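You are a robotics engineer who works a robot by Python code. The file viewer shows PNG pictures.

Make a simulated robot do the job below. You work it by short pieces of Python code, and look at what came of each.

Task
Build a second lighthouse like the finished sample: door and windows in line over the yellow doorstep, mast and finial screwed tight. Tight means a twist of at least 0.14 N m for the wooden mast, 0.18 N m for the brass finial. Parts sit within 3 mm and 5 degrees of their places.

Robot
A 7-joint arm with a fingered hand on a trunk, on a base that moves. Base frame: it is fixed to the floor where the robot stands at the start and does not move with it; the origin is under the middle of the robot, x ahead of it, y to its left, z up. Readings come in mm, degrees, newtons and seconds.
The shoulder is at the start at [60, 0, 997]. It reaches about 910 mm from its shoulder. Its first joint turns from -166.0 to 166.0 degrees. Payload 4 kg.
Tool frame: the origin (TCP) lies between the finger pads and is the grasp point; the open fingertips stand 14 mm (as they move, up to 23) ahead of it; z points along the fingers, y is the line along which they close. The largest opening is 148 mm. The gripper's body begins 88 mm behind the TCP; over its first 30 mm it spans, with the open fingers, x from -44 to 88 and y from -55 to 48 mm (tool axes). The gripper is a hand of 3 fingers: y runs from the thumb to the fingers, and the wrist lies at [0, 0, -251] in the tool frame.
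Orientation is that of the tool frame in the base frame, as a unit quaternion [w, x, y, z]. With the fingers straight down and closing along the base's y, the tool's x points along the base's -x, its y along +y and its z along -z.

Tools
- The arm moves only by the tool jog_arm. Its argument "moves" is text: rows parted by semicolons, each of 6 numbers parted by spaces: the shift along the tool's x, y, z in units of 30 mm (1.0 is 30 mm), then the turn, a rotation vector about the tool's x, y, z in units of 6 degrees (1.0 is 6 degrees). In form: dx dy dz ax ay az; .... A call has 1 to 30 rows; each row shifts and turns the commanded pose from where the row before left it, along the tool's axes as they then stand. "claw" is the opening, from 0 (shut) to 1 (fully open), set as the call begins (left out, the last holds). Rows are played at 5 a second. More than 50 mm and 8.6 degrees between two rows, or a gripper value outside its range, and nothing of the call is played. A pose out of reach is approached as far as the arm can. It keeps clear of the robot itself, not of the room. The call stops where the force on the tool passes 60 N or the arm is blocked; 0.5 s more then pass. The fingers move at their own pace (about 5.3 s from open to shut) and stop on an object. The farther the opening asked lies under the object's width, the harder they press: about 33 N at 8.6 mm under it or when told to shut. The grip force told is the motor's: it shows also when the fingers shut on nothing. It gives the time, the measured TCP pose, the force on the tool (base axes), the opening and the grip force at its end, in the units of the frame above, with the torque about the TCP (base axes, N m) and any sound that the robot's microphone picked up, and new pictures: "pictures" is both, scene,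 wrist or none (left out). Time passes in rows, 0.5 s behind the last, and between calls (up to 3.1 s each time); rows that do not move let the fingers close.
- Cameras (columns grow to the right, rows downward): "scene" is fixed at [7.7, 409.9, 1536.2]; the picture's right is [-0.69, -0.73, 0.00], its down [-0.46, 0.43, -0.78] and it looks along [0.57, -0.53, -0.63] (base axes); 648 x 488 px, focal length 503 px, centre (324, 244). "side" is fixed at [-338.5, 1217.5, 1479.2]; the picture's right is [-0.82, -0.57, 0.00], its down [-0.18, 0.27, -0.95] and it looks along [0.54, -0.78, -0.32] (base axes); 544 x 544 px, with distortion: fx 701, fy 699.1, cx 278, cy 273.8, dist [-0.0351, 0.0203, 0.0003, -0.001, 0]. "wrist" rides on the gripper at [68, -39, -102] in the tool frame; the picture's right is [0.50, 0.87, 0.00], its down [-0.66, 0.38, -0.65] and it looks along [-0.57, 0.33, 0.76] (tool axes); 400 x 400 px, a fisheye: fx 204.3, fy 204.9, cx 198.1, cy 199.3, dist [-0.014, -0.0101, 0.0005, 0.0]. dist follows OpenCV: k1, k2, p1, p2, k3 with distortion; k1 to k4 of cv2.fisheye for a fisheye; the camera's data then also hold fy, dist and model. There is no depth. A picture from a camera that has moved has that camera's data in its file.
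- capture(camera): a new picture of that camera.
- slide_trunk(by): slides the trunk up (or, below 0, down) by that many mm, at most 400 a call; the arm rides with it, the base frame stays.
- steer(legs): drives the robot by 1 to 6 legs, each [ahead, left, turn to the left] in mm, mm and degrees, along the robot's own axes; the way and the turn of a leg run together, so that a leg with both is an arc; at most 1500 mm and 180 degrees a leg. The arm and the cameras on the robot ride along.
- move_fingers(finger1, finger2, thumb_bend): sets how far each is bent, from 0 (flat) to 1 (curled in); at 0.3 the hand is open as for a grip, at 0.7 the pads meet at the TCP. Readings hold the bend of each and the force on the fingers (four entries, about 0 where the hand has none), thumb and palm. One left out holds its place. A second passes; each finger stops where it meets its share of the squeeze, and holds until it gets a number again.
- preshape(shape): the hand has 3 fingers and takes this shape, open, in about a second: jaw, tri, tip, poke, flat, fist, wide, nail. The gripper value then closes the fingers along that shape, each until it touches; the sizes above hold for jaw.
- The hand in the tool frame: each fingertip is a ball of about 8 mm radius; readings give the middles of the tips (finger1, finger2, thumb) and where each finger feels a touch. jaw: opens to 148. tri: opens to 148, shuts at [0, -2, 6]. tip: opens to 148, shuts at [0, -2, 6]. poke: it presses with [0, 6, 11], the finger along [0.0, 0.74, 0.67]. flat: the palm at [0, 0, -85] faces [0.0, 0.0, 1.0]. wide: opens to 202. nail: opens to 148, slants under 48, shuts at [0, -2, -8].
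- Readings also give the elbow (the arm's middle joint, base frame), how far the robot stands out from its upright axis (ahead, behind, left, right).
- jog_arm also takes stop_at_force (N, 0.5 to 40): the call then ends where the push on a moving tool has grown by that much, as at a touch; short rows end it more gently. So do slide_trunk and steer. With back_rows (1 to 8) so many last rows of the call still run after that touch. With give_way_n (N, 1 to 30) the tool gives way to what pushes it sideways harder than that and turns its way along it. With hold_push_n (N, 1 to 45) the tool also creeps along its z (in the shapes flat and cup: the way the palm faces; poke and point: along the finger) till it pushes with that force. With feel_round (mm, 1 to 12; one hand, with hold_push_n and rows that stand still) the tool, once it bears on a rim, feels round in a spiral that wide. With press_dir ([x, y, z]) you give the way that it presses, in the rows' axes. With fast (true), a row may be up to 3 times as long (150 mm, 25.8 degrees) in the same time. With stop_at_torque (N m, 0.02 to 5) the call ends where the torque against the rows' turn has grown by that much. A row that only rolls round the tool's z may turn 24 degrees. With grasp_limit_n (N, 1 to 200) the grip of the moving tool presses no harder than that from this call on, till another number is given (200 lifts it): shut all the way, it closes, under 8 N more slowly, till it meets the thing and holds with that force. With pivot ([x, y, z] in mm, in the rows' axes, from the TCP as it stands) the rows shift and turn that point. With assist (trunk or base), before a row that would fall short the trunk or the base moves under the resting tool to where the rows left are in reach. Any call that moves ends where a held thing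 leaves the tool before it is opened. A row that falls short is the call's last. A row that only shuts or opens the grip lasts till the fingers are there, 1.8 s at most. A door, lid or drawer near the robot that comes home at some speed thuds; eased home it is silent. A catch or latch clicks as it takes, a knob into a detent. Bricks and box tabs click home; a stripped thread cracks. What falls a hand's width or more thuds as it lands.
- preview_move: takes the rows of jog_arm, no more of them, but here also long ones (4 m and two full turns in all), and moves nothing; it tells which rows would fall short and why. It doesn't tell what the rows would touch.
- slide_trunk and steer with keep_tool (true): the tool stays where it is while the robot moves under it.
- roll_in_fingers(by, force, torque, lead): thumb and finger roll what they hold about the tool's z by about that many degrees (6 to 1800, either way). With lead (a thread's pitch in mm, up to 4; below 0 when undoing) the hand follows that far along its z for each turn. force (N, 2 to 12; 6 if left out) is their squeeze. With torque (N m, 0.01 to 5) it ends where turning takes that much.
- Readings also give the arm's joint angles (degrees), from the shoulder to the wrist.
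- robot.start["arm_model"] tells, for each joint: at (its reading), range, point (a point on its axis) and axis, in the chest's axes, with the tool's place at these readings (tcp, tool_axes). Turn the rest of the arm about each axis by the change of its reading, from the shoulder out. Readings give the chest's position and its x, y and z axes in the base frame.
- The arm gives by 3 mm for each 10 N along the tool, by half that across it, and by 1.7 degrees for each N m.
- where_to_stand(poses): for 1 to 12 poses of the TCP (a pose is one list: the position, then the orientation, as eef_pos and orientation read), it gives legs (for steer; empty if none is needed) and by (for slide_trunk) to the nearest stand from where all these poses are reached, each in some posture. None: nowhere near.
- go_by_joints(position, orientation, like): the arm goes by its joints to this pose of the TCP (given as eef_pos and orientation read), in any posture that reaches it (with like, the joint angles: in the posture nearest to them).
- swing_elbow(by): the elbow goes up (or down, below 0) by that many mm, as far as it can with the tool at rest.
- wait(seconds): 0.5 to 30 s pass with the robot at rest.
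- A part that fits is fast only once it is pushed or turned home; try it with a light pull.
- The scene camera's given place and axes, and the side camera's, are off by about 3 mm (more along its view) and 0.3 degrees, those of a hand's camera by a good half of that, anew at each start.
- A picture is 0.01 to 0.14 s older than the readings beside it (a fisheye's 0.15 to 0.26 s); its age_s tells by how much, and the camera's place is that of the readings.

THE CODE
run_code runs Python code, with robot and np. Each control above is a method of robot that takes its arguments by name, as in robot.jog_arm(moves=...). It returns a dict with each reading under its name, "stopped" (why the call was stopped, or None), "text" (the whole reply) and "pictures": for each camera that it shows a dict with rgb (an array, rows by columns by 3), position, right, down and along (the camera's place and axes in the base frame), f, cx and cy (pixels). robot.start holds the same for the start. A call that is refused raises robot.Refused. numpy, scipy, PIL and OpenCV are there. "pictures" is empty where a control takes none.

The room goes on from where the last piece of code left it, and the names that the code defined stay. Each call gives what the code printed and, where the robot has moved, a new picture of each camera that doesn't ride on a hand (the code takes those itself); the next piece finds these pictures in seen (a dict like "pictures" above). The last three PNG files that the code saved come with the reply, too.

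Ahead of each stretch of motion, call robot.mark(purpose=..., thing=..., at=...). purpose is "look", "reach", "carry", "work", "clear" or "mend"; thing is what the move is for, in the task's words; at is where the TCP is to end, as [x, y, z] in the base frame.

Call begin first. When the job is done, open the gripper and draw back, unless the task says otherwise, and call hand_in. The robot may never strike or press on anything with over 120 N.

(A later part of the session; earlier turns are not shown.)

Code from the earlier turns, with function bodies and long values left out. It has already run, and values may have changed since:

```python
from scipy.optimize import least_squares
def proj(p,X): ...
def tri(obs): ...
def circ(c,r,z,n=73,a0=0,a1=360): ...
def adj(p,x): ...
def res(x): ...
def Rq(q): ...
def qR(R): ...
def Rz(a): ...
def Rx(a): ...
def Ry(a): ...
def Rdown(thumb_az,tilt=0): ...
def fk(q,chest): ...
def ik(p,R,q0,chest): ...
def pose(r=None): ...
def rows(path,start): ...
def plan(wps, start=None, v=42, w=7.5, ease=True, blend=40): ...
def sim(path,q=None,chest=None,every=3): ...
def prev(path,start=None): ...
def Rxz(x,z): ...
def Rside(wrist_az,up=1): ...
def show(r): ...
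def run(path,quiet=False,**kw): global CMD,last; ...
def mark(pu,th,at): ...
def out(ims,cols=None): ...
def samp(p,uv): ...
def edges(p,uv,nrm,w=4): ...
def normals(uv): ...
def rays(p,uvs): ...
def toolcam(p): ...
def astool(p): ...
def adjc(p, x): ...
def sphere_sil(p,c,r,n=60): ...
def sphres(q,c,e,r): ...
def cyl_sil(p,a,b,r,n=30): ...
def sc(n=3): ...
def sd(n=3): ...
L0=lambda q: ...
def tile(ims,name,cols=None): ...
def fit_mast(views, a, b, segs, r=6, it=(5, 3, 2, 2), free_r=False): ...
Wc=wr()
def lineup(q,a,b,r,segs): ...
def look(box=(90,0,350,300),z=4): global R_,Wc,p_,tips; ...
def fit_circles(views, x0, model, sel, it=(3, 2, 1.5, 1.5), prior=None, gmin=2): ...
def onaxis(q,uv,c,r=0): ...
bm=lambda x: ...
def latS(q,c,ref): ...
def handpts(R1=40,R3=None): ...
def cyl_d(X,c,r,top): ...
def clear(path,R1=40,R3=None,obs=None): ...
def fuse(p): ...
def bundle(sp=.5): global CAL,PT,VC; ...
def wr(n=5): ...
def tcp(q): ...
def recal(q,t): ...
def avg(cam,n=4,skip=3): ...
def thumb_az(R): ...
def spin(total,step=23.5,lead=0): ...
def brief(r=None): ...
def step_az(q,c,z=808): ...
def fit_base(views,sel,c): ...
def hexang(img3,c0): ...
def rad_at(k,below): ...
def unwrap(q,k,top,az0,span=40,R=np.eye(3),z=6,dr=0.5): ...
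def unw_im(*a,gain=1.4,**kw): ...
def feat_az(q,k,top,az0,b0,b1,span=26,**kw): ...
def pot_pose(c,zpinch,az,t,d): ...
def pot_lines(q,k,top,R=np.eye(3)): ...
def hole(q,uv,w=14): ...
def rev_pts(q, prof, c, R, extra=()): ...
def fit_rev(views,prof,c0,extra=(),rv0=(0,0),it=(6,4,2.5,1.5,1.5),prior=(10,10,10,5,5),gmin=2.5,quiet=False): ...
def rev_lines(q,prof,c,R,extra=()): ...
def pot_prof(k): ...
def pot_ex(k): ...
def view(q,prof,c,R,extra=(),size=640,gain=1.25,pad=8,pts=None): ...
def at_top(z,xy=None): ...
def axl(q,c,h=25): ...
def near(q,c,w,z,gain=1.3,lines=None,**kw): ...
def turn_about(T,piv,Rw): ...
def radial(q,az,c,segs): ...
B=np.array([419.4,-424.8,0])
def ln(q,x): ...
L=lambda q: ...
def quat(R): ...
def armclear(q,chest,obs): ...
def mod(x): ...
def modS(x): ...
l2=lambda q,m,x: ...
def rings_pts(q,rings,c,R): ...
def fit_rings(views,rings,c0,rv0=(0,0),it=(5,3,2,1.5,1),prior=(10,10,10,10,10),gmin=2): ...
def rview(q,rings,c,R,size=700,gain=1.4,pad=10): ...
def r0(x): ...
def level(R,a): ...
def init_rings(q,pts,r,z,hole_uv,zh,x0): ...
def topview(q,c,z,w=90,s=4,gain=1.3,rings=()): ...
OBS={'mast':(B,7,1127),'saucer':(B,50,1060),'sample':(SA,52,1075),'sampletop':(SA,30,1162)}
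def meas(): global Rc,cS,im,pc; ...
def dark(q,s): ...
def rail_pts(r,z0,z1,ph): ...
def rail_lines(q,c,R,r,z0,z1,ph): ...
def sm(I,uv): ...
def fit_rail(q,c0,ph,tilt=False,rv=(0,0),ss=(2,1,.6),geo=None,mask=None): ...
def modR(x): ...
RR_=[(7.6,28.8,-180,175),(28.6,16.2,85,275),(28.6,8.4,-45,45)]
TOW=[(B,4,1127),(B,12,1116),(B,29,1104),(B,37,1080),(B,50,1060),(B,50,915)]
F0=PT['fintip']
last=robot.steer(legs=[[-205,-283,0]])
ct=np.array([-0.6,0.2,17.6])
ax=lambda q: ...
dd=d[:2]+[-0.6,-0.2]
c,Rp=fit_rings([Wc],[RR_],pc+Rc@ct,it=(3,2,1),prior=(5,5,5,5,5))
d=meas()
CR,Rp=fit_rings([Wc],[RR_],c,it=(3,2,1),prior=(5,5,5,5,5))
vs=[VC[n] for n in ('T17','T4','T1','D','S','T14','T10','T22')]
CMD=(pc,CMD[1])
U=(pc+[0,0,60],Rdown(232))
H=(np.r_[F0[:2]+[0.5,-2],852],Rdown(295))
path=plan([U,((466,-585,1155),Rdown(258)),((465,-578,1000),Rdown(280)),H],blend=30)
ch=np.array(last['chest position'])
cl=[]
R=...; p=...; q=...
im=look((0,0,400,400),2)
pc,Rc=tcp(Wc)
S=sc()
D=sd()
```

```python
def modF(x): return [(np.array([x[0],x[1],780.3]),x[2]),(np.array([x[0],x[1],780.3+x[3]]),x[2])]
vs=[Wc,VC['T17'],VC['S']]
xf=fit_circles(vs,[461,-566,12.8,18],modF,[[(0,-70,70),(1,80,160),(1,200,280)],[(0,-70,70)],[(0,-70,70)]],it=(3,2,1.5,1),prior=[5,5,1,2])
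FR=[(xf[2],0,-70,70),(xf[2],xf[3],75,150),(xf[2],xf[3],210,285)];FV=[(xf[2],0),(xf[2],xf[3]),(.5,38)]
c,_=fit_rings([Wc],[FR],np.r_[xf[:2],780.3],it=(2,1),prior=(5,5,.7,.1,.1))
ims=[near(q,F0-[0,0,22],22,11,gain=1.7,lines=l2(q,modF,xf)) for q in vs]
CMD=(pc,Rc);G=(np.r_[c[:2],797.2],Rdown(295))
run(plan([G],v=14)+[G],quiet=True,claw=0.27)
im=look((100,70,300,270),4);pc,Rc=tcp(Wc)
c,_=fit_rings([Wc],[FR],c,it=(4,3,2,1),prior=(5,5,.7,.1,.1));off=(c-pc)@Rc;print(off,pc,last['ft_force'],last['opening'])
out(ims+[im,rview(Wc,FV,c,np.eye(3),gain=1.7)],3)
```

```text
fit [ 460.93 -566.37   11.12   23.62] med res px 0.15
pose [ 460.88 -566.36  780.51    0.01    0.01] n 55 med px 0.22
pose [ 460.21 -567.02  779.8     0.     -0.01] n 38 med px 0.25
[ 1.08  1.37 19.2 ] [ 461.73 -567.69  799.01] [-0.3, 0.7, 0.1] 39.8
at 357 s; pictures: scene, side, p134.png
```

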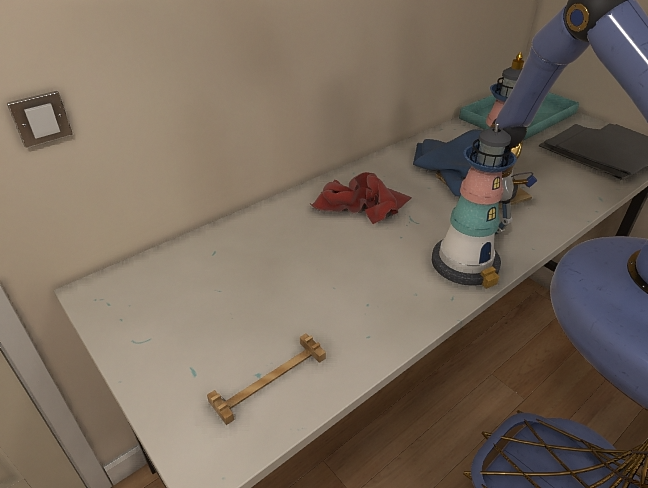

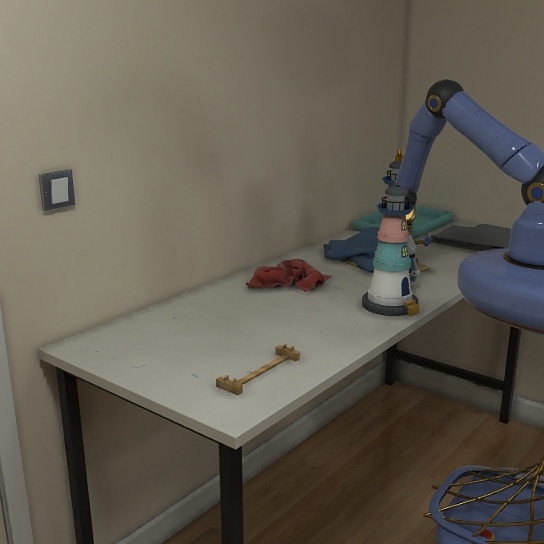

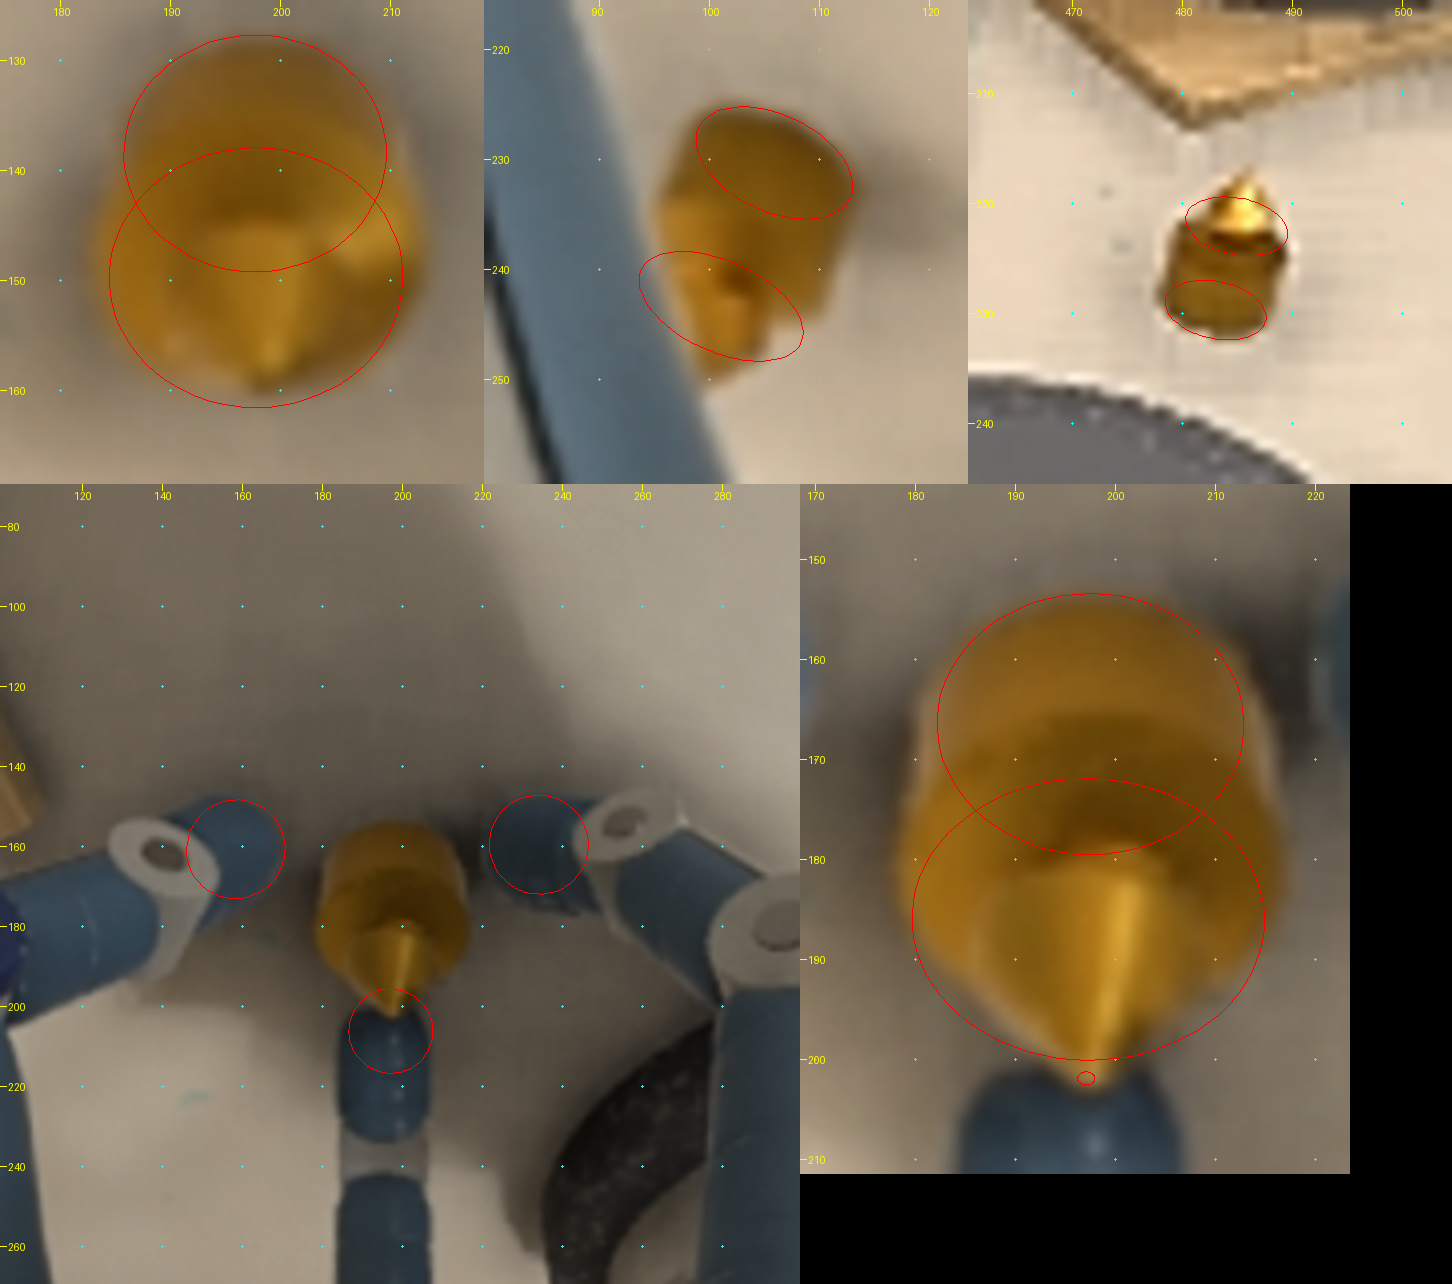

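```python
FR=[(12.3,0,-70,70),(12.3,18,80,125),(12.3,18,235,280),(12.3,18,-50,50)];FV=[(12.3,0),(12.3,18),(.5,38)]
c,_=fit_rings([Wc],[FR],c+[0.5,0.8,0],it=(2,1.5,1),prior=(5,5,.7,.1,.1),gmin=1.2);off=(c-pc)@Rc;print(off)
im0=rview(Wc,FV,c,np.eye(3),gain=1.7)
G=(CMD[0]+Rc@[off[0],off[1],off[2]-16.3],CMD[1])
run([G]*5,claw=0.0,grasp_limit_n=9)
im=look((100,70,300,270),4);pc,Rc=tcp(Wc)
c,Rp=fit_rings([Wc],[FR],pc+Rc@[0,0,16.3],it=(3,2,1.5,1),prior=(1,1,2,3,3),gmin=1.2);off=(c-pc)@Rc;print(off)
out([im0,rview(Wc,FV,c,Rp,gain=1.7)],2)
```

```text
pose [ 460.83 -565.75  779.52    0.01    0.  ] n 53 med px 0.23
[-0.01  2.26 19.48]
t 358.0 stop: None | pos [ 460.9 -566.1  796.5] dcmd [ 1.  -1.8  2.5] rot err [-0.34 -0.07  0.18]
   ft_force [0.3, -0.4, 0.6];   mean force [-0.6, 0.02, 2.15];   torque [-0.02, -0.02, -0.03];   opening 19.3;   finger_force 8.6;   bend [0.65, 0.65, 0.65];   finger forces [8.7, 8.2, 0.0, 0.1, 9.4, 0.0];   fingertips [[15.3, 8.9, 5.8], [-15.4, 8.8, 6.2], [-0.8, -17.5, 6.2]];   touch [[10.8, 4.4, 6.0], [-11.6, 4.8, 5.4], [-0.2, -12.9, 5.7]];   joint angles [8.7, 51.3, -11.1, 107.8, 22.1, 22.6, -151.6];   joints allow a turn about the tool's z of [360.0, -90.0];   chest position [-14.0, -430.0, 1148.8];
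pose [ 462.68 -566.6   783.36    2.89   -3.95] n 61 med px 0.17
[-0.99 -0.5  13.08]
at 358 s; pictures: scene, side, p135.png
```

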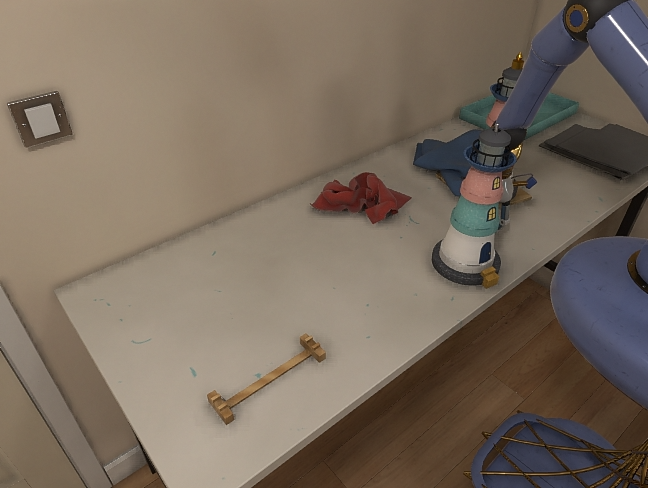

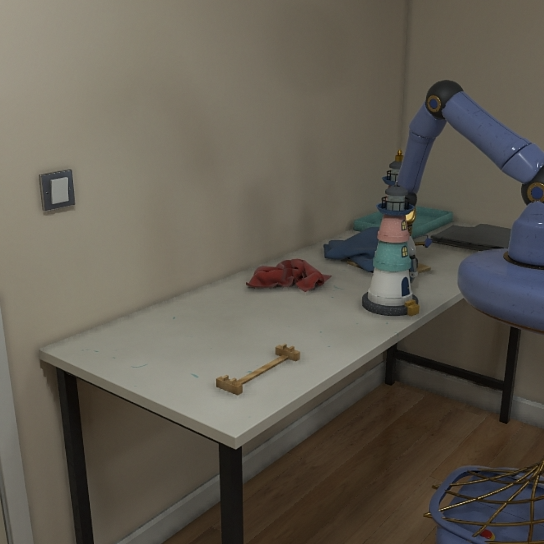

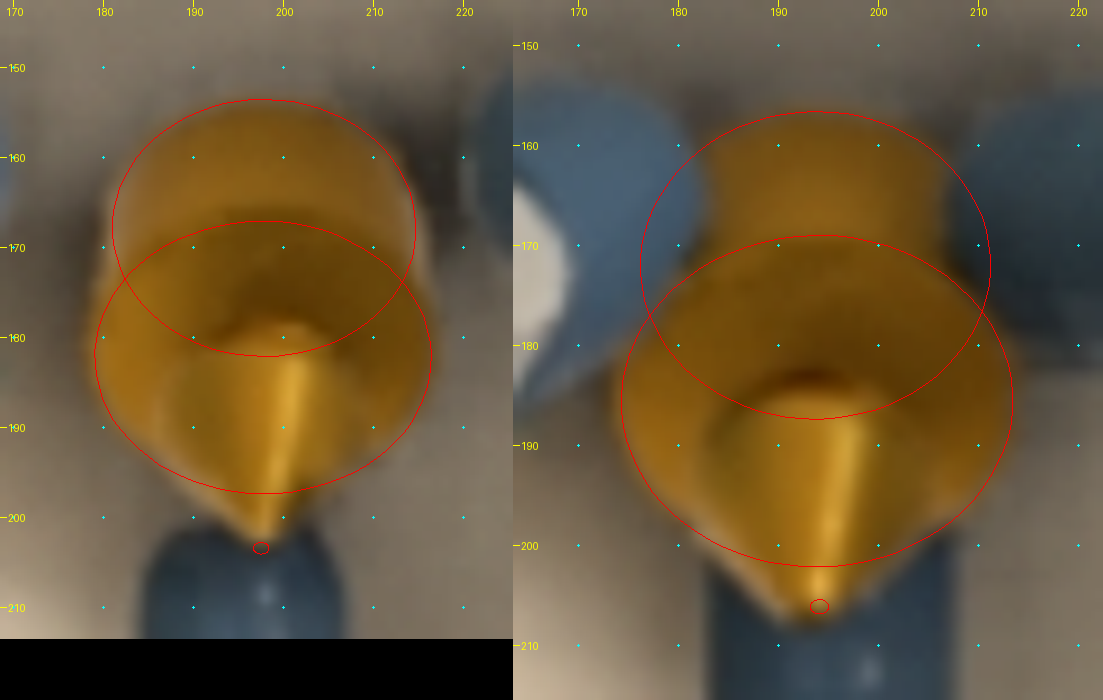

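```python
ct=np.array([-0.3,0,16.0]);CMD=(pc,Rc);Rh=Rdown(332);xy=np.array([419,-424.5])
H2=at_top(1153,xy)
path=plan([((464,-573,900),Rc),((465,-578,1060),Rdown(305)),((450,-530,1185),Rdown(320)),(H2[0]+[0,0,18],Rh),H2],v=38,blend=35)
print(len(path));clear(path,18);sim(path,every=5)
mark('carry','brass finial',at_top(1126,xy)[0])
run(path+[H2,H2])
im=look((100,70,300,270),4);pc,Rc=tcp(Wc);S=sc();D=sd();VC['T24']=Wc
cr,_=fit_rings([Wc],[[(28.6,16.2,75,110),(28.6,16.2,250,285),(28.6,8.4,-60,60),(7.6,28.8,-120,120)]],[419,-425,1086.3],it=(4,3,2,1),prior=(5,5,1.5,.1,.1))
c=pc+Rc@ct;print(c)
ax=lambda q:[proj(q,np.array([c+[0,0,38],c-[0,0,40]])),proj(q,circ(c,3,1126.7))]
out([im,near(Wc,c,36,10,gain=1.6,lines=ax(Wc)),near(S,c,22,14,lines=ax(S))],3)
```

```text
16
mast min clearance 29 at row 15; saucer min clearance 39 at row 0; sample min clearance 61 at row 6; sampletop min clearance 83 at row 6; glass min clearance 58 at row 15; roof min clearance 50 at row 15; teal min clearance 50 at row 0; white min clearance 56 at row 0; 
0 [ 462. -567.  809.] [   9.   50.  -12.  108.   21.   24. -151.] 0.0 elbow [ 321. -480. 1340.]
5 [ 465. -576.  984.] [   5.   28.  -18.  107.   11.   47. -149.] 0.0 elbow [ 232. -457. 1430.]
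10 [ 452. -537. 1163.] [   2.   11.  -15.   96.    3.   73. -155.] 0.0 elbow [ 147. -443. 1472.]
15 [ 419. -425. 1169.] [  -8.    3.   -7.  105.    0.   72. -152.] 0.0 elbow [ 100. -427. 1483.]
t 361.7 stop: None | pos [ 415.  -422.7 1167. ] dcmd [-3.9  2.1 -2. ] rot err [ 0.22 -0.14  0.01]
   ft_force [0.4, 1.3, -0.1];   mean force [0.02, 0.03, -1.18];   torque [-0.03, 0.0, 0.05];   opening 19.9;   finger_force 9.2;   bend [0.65, 0.65, 0.64];   finger forces [7.6, 8.2, 0.0, 0.0, 9.4, 0.1];   fingertips [[15.3, 8.9, 5.8], [-16.5, 9.2, 5.5], [-0.8, -17.5, 6.2]];   touch [[11.3, 4.9, 6.0], [-12.3, 4.7, 6.6], [0.4, -12.5, 5.6]];   joint angles [-9.0, 2.5, -8.0, 105.7, 0.5, 71.8, -151.6];   joints allow a turn about the tool's z of [320.0, -20.0];   chest position [-14.1, -429.9, 1149.7];
pose [ 417.31 -425.16 1085.83    0.02   -0.01] n 86 med px 0.09
[ 415.38 -422.92 1151.76]
at 362 s; pictures: scene, side, p136.png
```

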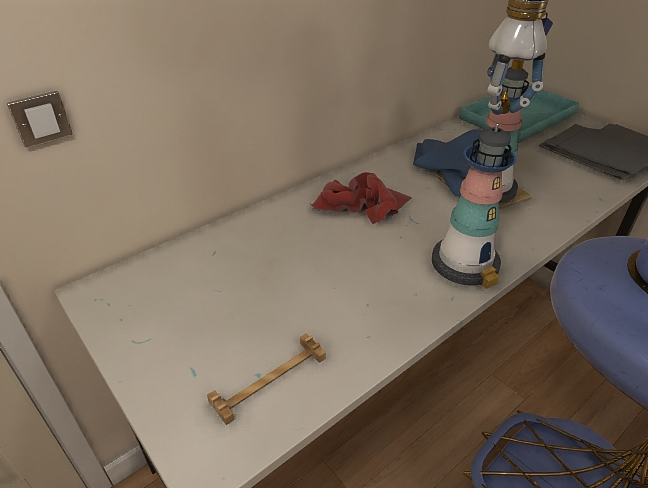

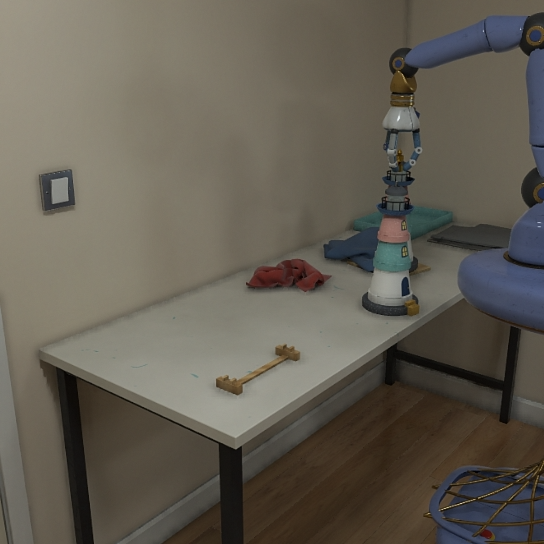

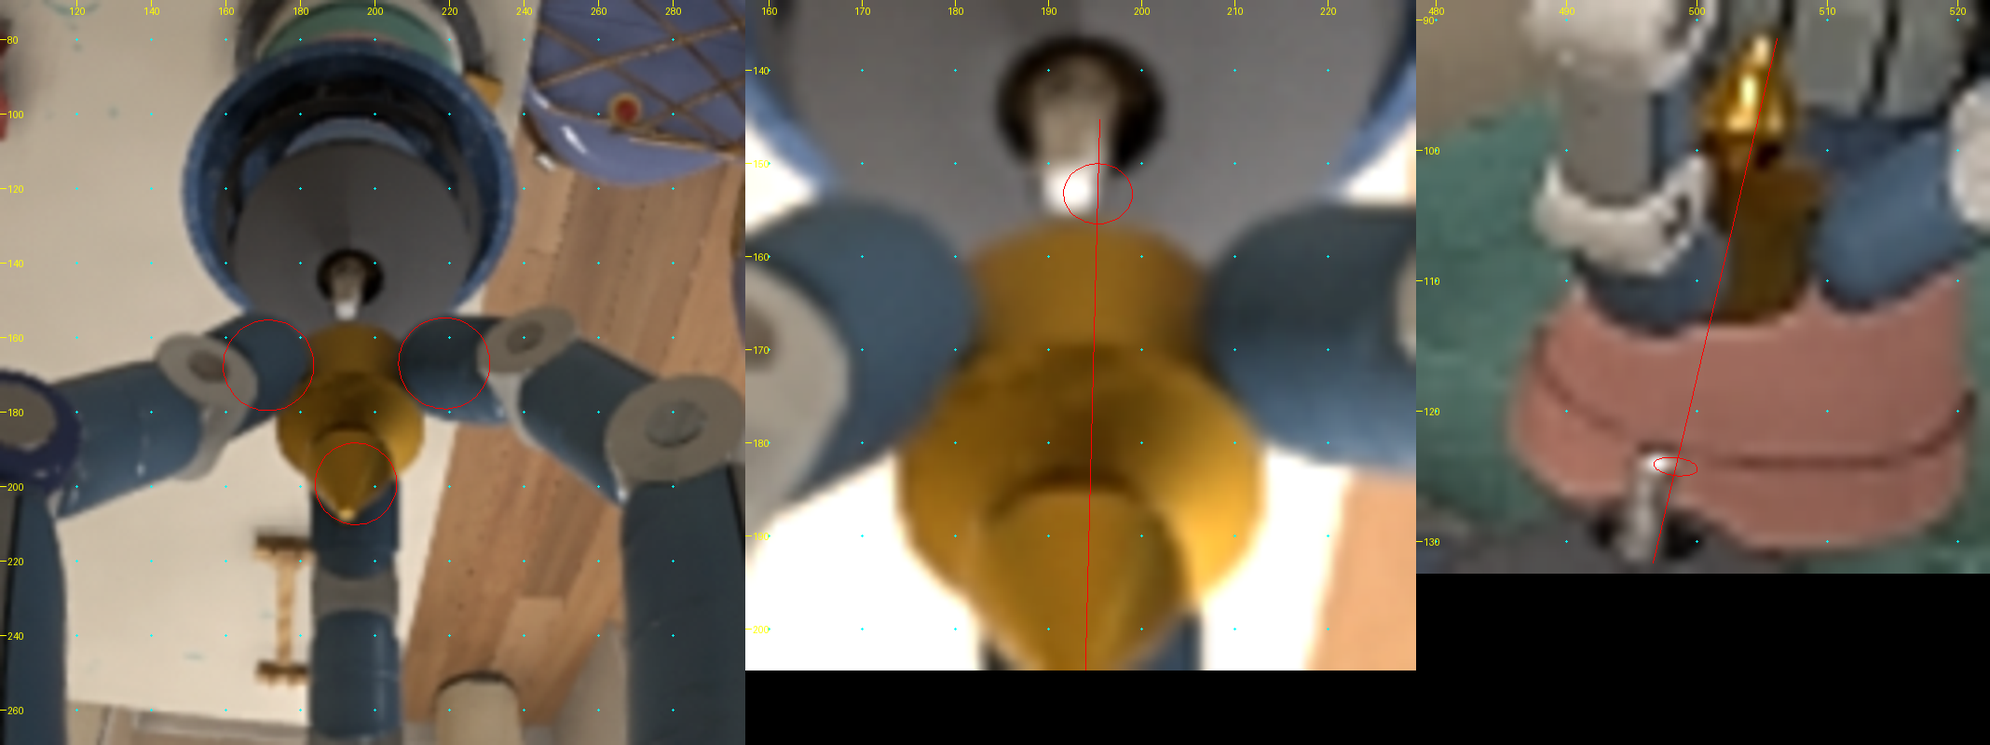

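```python
q1=VC['T22'];RG2=[(28.6,16.2,85,150),(28.6,16.2,210,275),(28.6,8.4,-45,45),(7.6,28.8,-130,130)]
c1,_=fit_rings([q1],[RG2],CR,it=(2,1),prior=(5,5,5,.1,.1))
c2,_=fit_rings([Wc],[[(28.6,16.2,75,110),(28.6,16.2,250,285),(28.6,8.4,-60,60),(7.6,28.8,-130,130)]],cr,it=(2,1),prior=(5,5,5,.1,.1))
def sh_(q,c): q=dict(q);q['position']=q['position']-c;return q
X,e=tri([(sh_(q1,c1),(198.3,211.3)),(sh_(Wc,c2),(192.4,152.8))]);print(X,e,'stud',c2+X,'minus finial',c2+X-c)
out([near(q1,c1+X,16,22,gain=1.8,lines=[proj(q1,circ(c1+X,3,(c1+X)[2]))]),near(Wc,c2+X,16,22,gain=1.2,lines=[proj(Wc,circ(c2+X,3,(c2+X)[2]))]),rview(Wc,FV,c,np.eye(3))],3)
```

```text
pose [ 417.25 -425.11 1086.85   -0.02   -0.1 ] n 95 med px 0.13
pose [ 417.32 -425.13 1085.75    0.02   -0.01] n 90 med px 0.08
[ 0.4   1.05 42.16] [array([0.2, 0.1]), array([ 0.1, -0.1])] stud [ 417.72 -424.08 1127.91] minus finial [  2.34  -1.16 -23.86]
at 362 s; pictures: p137.png
```

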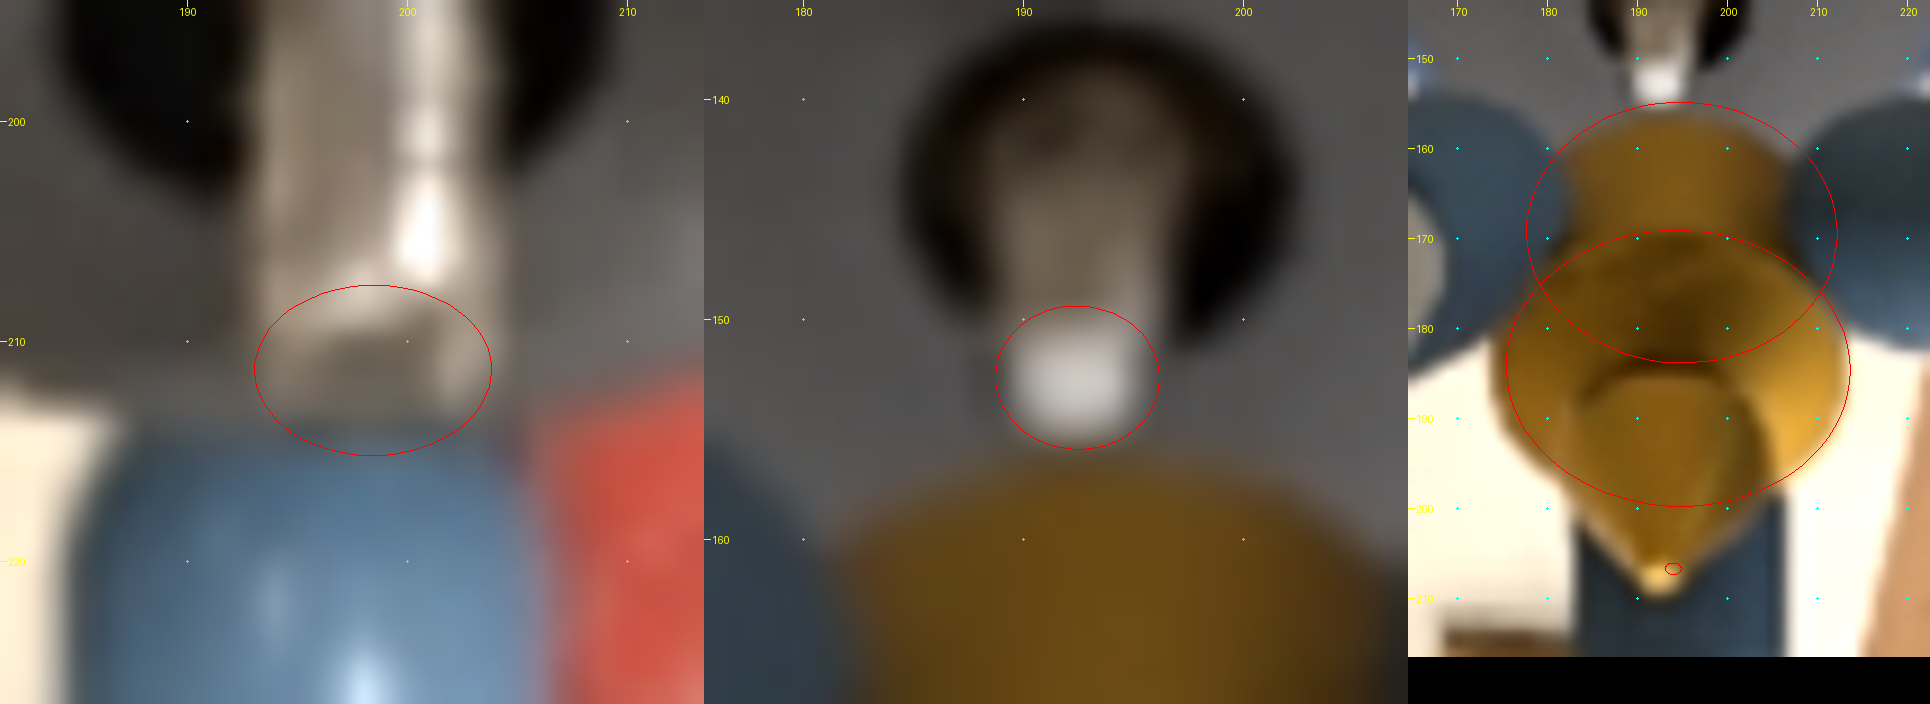

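```python
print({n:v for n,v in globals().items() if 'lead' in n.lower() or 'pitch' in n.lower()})
XS=X.copy()
p,R=CMD;p=p+[1.7,-1.7,0]
run([(p+[0,0,-z],R) for z in (4,11,17,20,20)],quiet=True)
RRo=[(28.6,8.4,-42,42)]
im=look((100,70,300,270),4);pc,Rc=tcp(Wc)
cS,_=fit_rings([Wc],[[(49.8,15.3,-85,85)]],[419.5,-425,1044.3],it=(4,3,2,1),prior=(10,10,3,.1,.1))
cS0,_=fit_rings([VC['T24']],[[(49.8,15.3,-85,85)]],[419.5,-425,1044.3],it=(4,3,2,1),prior=(10,10,3,.1,.1))
print('moved by picture',(pc-cS)-(tcp(VC['T24'])[0]-cS0),'by readings',pc-tcp(VC['T24'])[0])
out(im)
```

```text
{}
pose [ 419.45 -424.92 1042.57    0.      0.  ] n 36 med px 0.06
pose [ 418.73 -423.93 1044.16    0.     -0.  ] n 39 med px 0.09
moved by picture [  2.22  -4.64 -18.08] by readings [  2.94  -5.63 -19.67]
at 363 s; pictures: scene, side, p138.png
```

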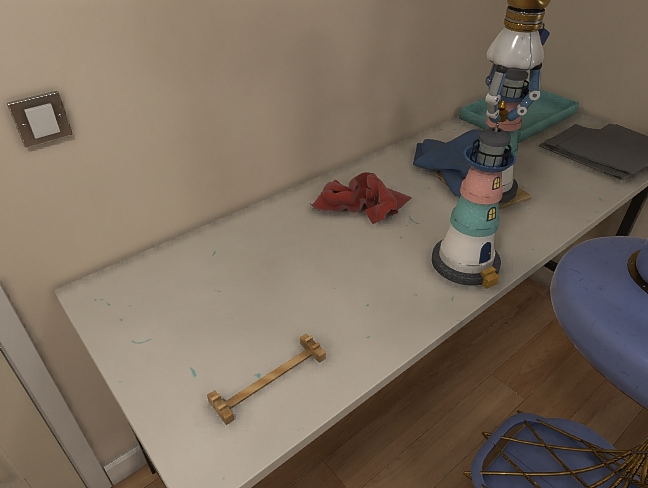

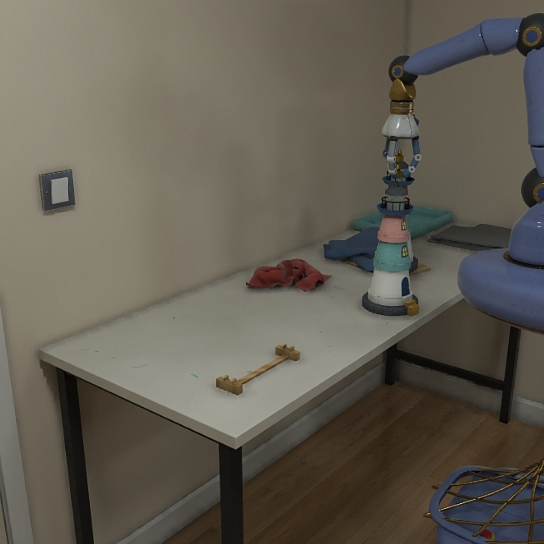

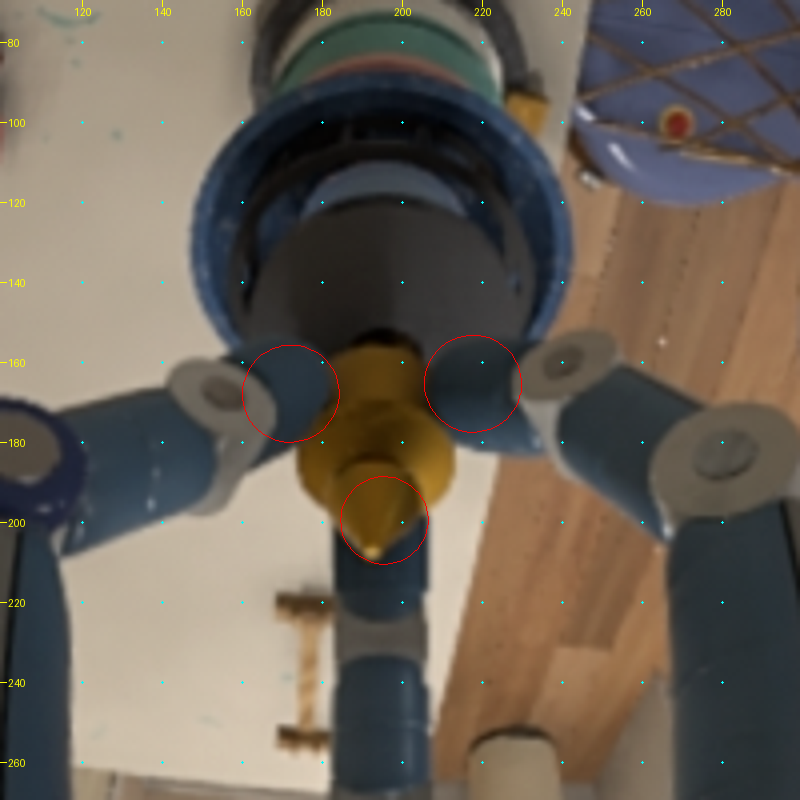

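```python
def fit_multi(q,items,d0=(0,0,0),it=(4,3,2,1),prior=(10,10,5)):
    # items: (centre, r, a0, a1); common shift
    d=np.array(d0,float)
    for w in it:
        E=[]
        for c_,r_,a0,a1 in items:
            o=q['position']-c_;az=np.degrees(np.arctan2(o[1],o[0]));L=circ(c_,r_,c_[2],max(4,int((a1-a0)/4)),az+a0,az+a1)
            uv=proj(q,L+d);n=normals(uv);e,g,_=edges(q,uv,n,w);kk=g>1.5;E.append((L[kk],e[kk],n[kk]))
        res=lambda x:np.r_[np.concatenate([((proj(q,L+x)-e)*n).sum(1)/.3 for L,e,n in E if len(L)]),x/prior]
        s=least_squares(res,d,loss='cauchy');d=s.x
    return d,.3*np.median(np.abs(s.fun))
ITM=[(cS0+[0,0,15.3],49.8,-90,90),(c2+[0,0,8.4],28.6,-40,40),(c2+[0,0,28.8],7.6,-35,35)]
p24=tcp(VC['T24'])[0]
d0_,_=fit_multi(VC['T24'],ITM);d1,m=fit_multi(Wc,ITM);print(d0_,d1,m,'moved',(pc-d1)-(p24-d0_))
d1,m=fit_multi(Wc,ITM,prior=(10,10,.05));print(d1,m,'moved',(pc-d1)-(p24-d0_))
S=sc(6);D=sd(6);ct=np.array([-1.0,-0.3,15.5]);c=pc+Rc@ct
out([near(Wc,c2+[0,0,10],55,7,gain=2,lines=[proj(Wc,circ(c_+d1,r_,(c_+d1)[2])) for c_,r_,_,_ in ITM]),near(S,c,18,20,gain=1.7),near(D,c,14,26,gain=1.7)],3)
```

```text
[ 0.03  0.05 -0.13] [ 0.72 -0.91 -1.04] 0.1253416248896257 moved [  2.26  -4.67 -18.76]
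[ 0.72 -0.93 -0.99] 0.1286336670189631 moved [  2.26  -4.65 -18.81]
at 363 s; pictures: p139.png
```

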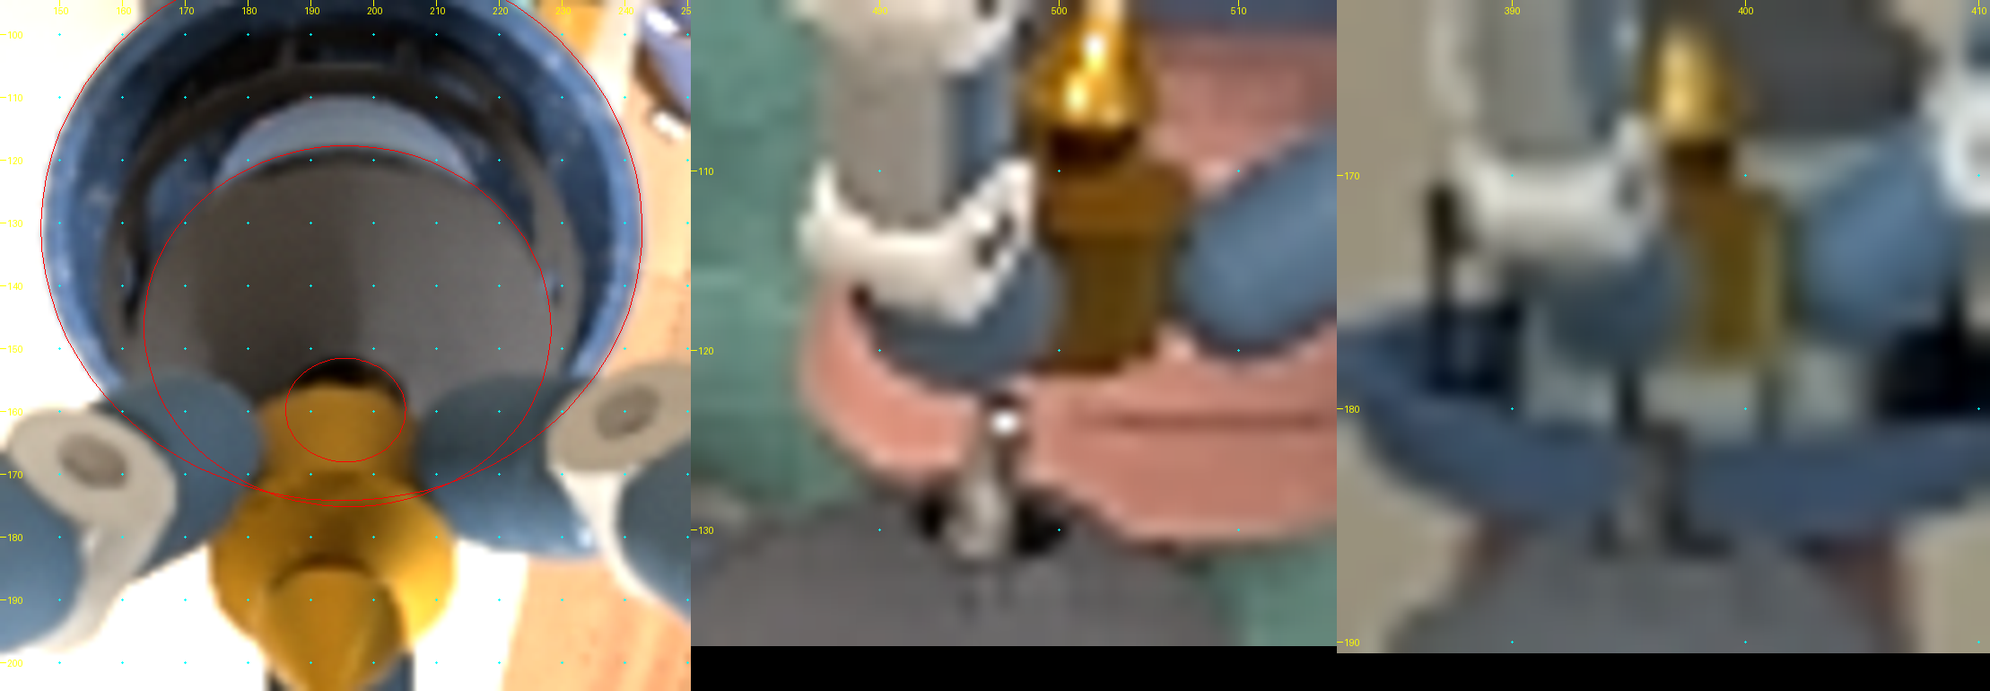

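```python
def rel():
    global im,pc,Rc
    im=look((100,70,300,270),4);pc,Rc=tcp(Wc);d1,m=fit_multi(Wc,ITM);e=(c2+XS+d1-d0_)-(pc+Rc@ct);print('stud tip - finial bottom',e,'res %.2f'%m,last['ft_force']);return e
p,R=CMD;p=p+[-0.55,2.9,-3]
run([(p,R)]*2,quiet=True)
e=rel()
```

```text
stud tip - finial bottom [-0.68  0.05 -2.06] res 0.14 [-0.7, 0.5, -1.3]
at 364 s; pictures: scene, side
```

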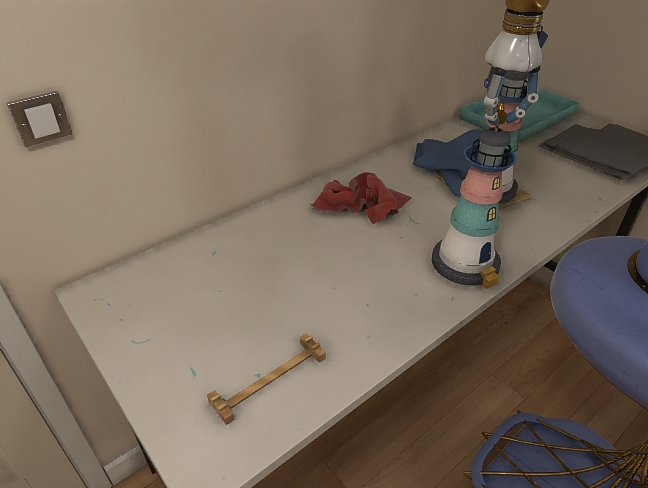

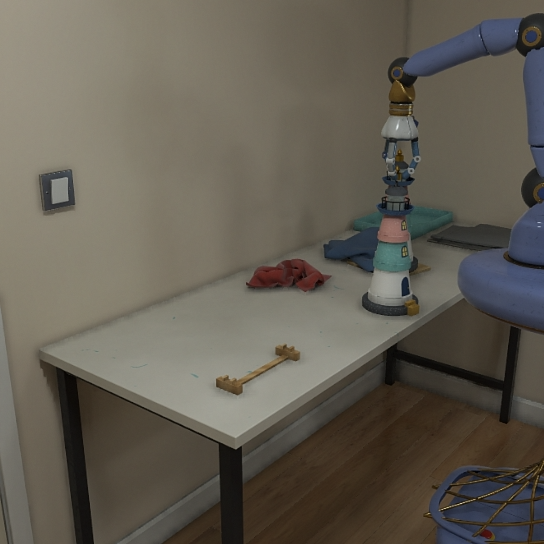

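```python
p,R=CMD;p=p+[-0.6,0,0]
run([(p+[0,0,-z],R) for z in (1,2.2,3.4,4.6,5.8,7,8.2,9.4,10.6,12)],stop_at_force=3)
e=rel();S=sc(6);D=sd(6);c=pc+Rc@ct
out([im,near(S,c,18,20,gain=1.7),near(D,c,14,26,gain=1.7)],3)
```

```text
t 366.3 stop: None | pos [ 416.2 -423.7 1133.7] dcmd [-3.2 -0.1 -0.3] rot err [ 0.22 -0.14  0.01]
   ft_force [-0.2, -0.2, -1.1];   torque [-0.01, -0.03, -0.03];   opening 20.6;   finger_force 9.6;   bend [0.65, 0.65, 0.64];   finger forces [7.4, 8.8, 0.0, 0.1, 10.0, 0.1];   fingertips [[15.3, 7.8, 7.2], [-15.4, 8.1, 5.9], [-0.5, -19.6, 5.2]];   touch [[10.7, 4.0, 7.0], [-12.2, 4.6, 6.4], [0.0, -12.7, 6.3]];   joint angles [-8.7, 4.4, -8.0, 109.7, 0.8, 65.9, -152.0];   joints allow a turn about the tool's z of [320.0, -20.0];   chest position [-13.9, -429.9, 1149.7];
stud tip - finial bottom [ 0.11 -0.95  8.42] res 0.18 [-0.2, -0.2, -1.1]
at 366 s; pictures: scene, side, p140.png
```

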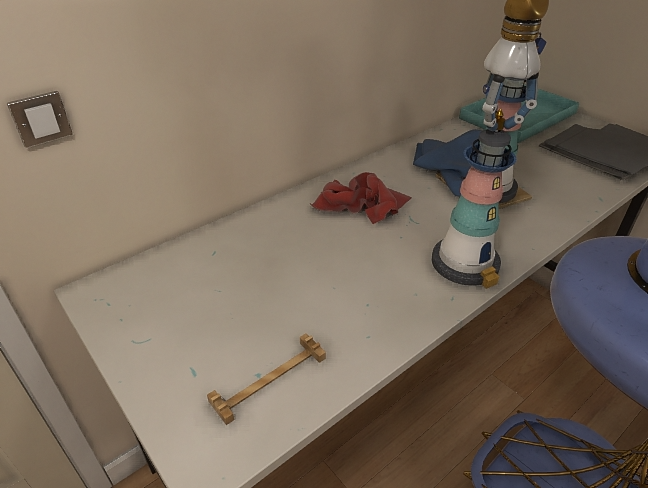

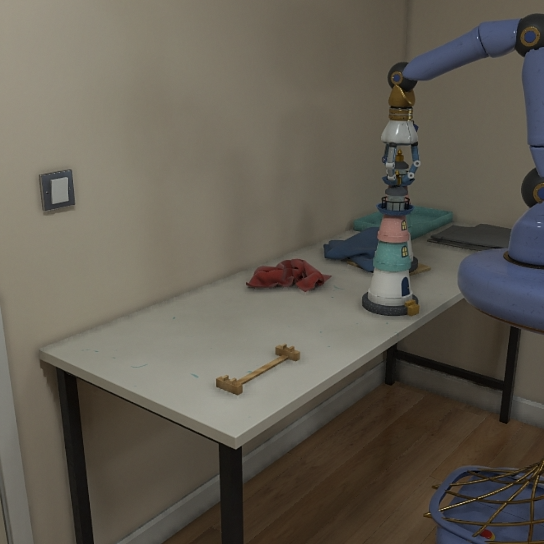

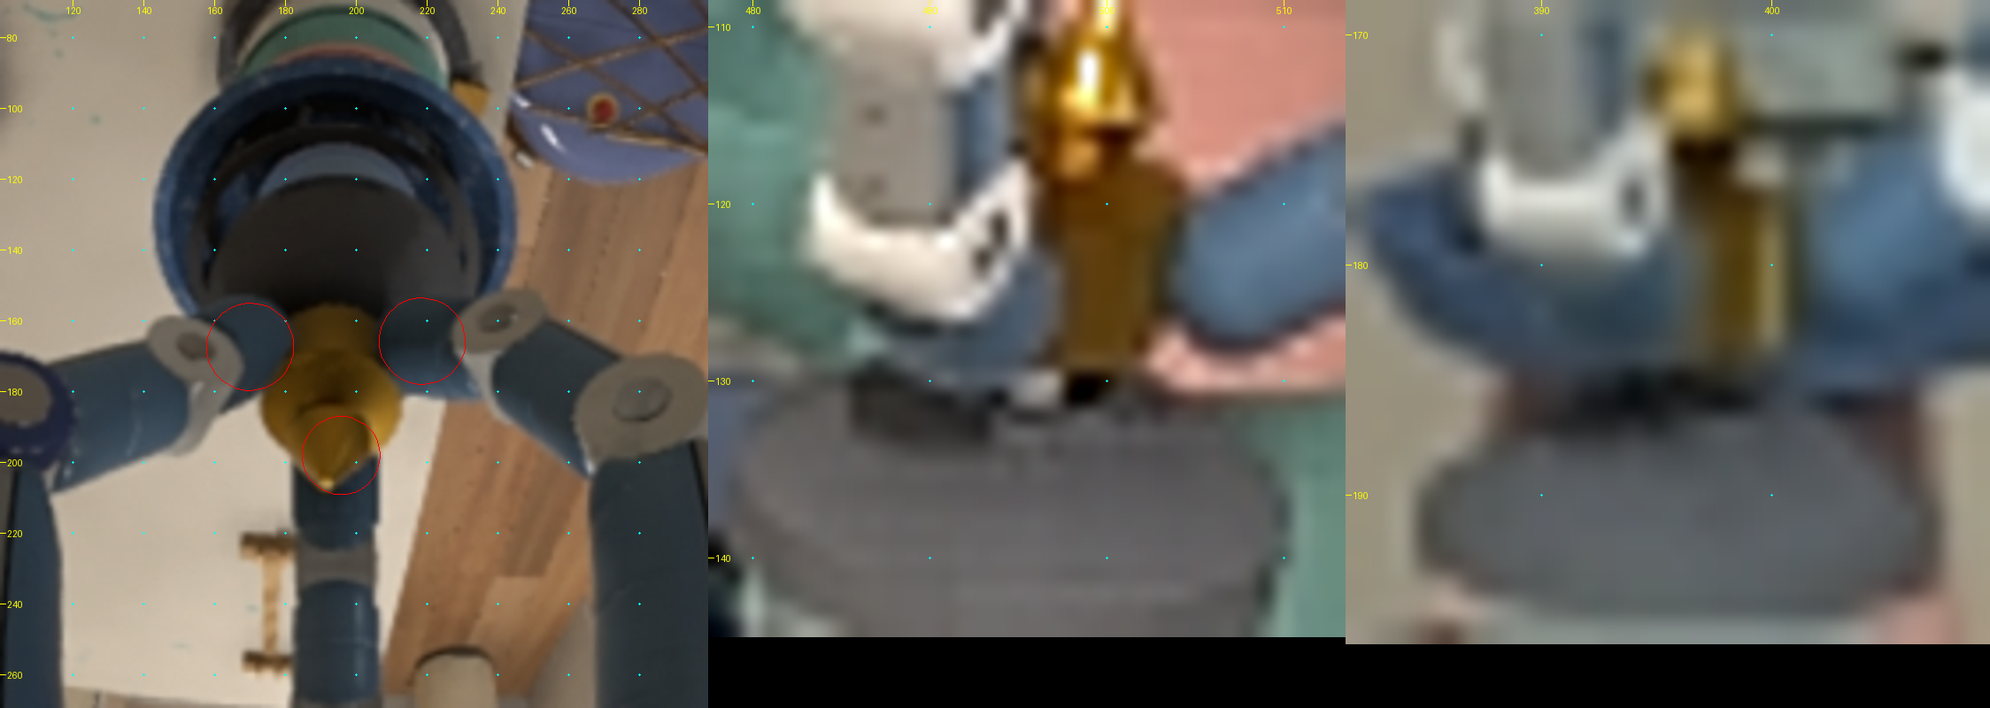

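```python
p,R=CMD;p=p+[0,-0.6,0]
run([(p+[0,0,-z],R) for z in (.8,1.6,2.4,3.2,4,4.8,5.6)],stop_at_force=3)
e=rel();S=sc(6);D=sd(6);c=pc+Rc@ct
out([im,near(S,c,18,20,gain=1.7),near(D,c,14,26,gain=1.7)],3)
```

```text
t 367.5 stop: stopped in row 3: the force on the tool changed by as much as was asked; the commanded pose now lies on the row's line, as far along as the tool got | pos [ 417.3 -424.3 1130.6] dcmd [-2.1 -0.1  2.2] rot err [ 0.22 -0.14  0.01]
   ft_force [-0.9, -0.2, -2.2];   torque [-0.03, -0.01, 0.04];   opening 20.7;   finger_force 8.8;   bend [0.65, 0.65, 0.64];   finger forces [7.4, 8.2, 0.0, 0.0, 9.7, 0.1];   fingertips [[15.3, 7.8, 7.2], [-15.8, 8.5, 5.2], [-0.5, -19.6, 5.2]];   touch [[11.2, 4.1, 5.8], [-11.6, 3.4, 6.6], [-0.1, -12.7, 5.7]];   joint angles [-8.7, 4.4, -8.0, 110.0, 0.8, 65.5, -152.0];   joints allow a turn about the tool's z of [320.0, -20.0];   chest position [-14.0, -429.9, 1149.6];   stopped in row 3 the force on the tool changed by as much as was asked; the commanded pose now lies on the row's line, as far along as the tool got;
stud tip - finial bottom [-0.05 -0.84 11.36] res 0.14 [-0.9, -0.2, -2.2]
at 368 s; pictures: scene, side, p141.png
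```

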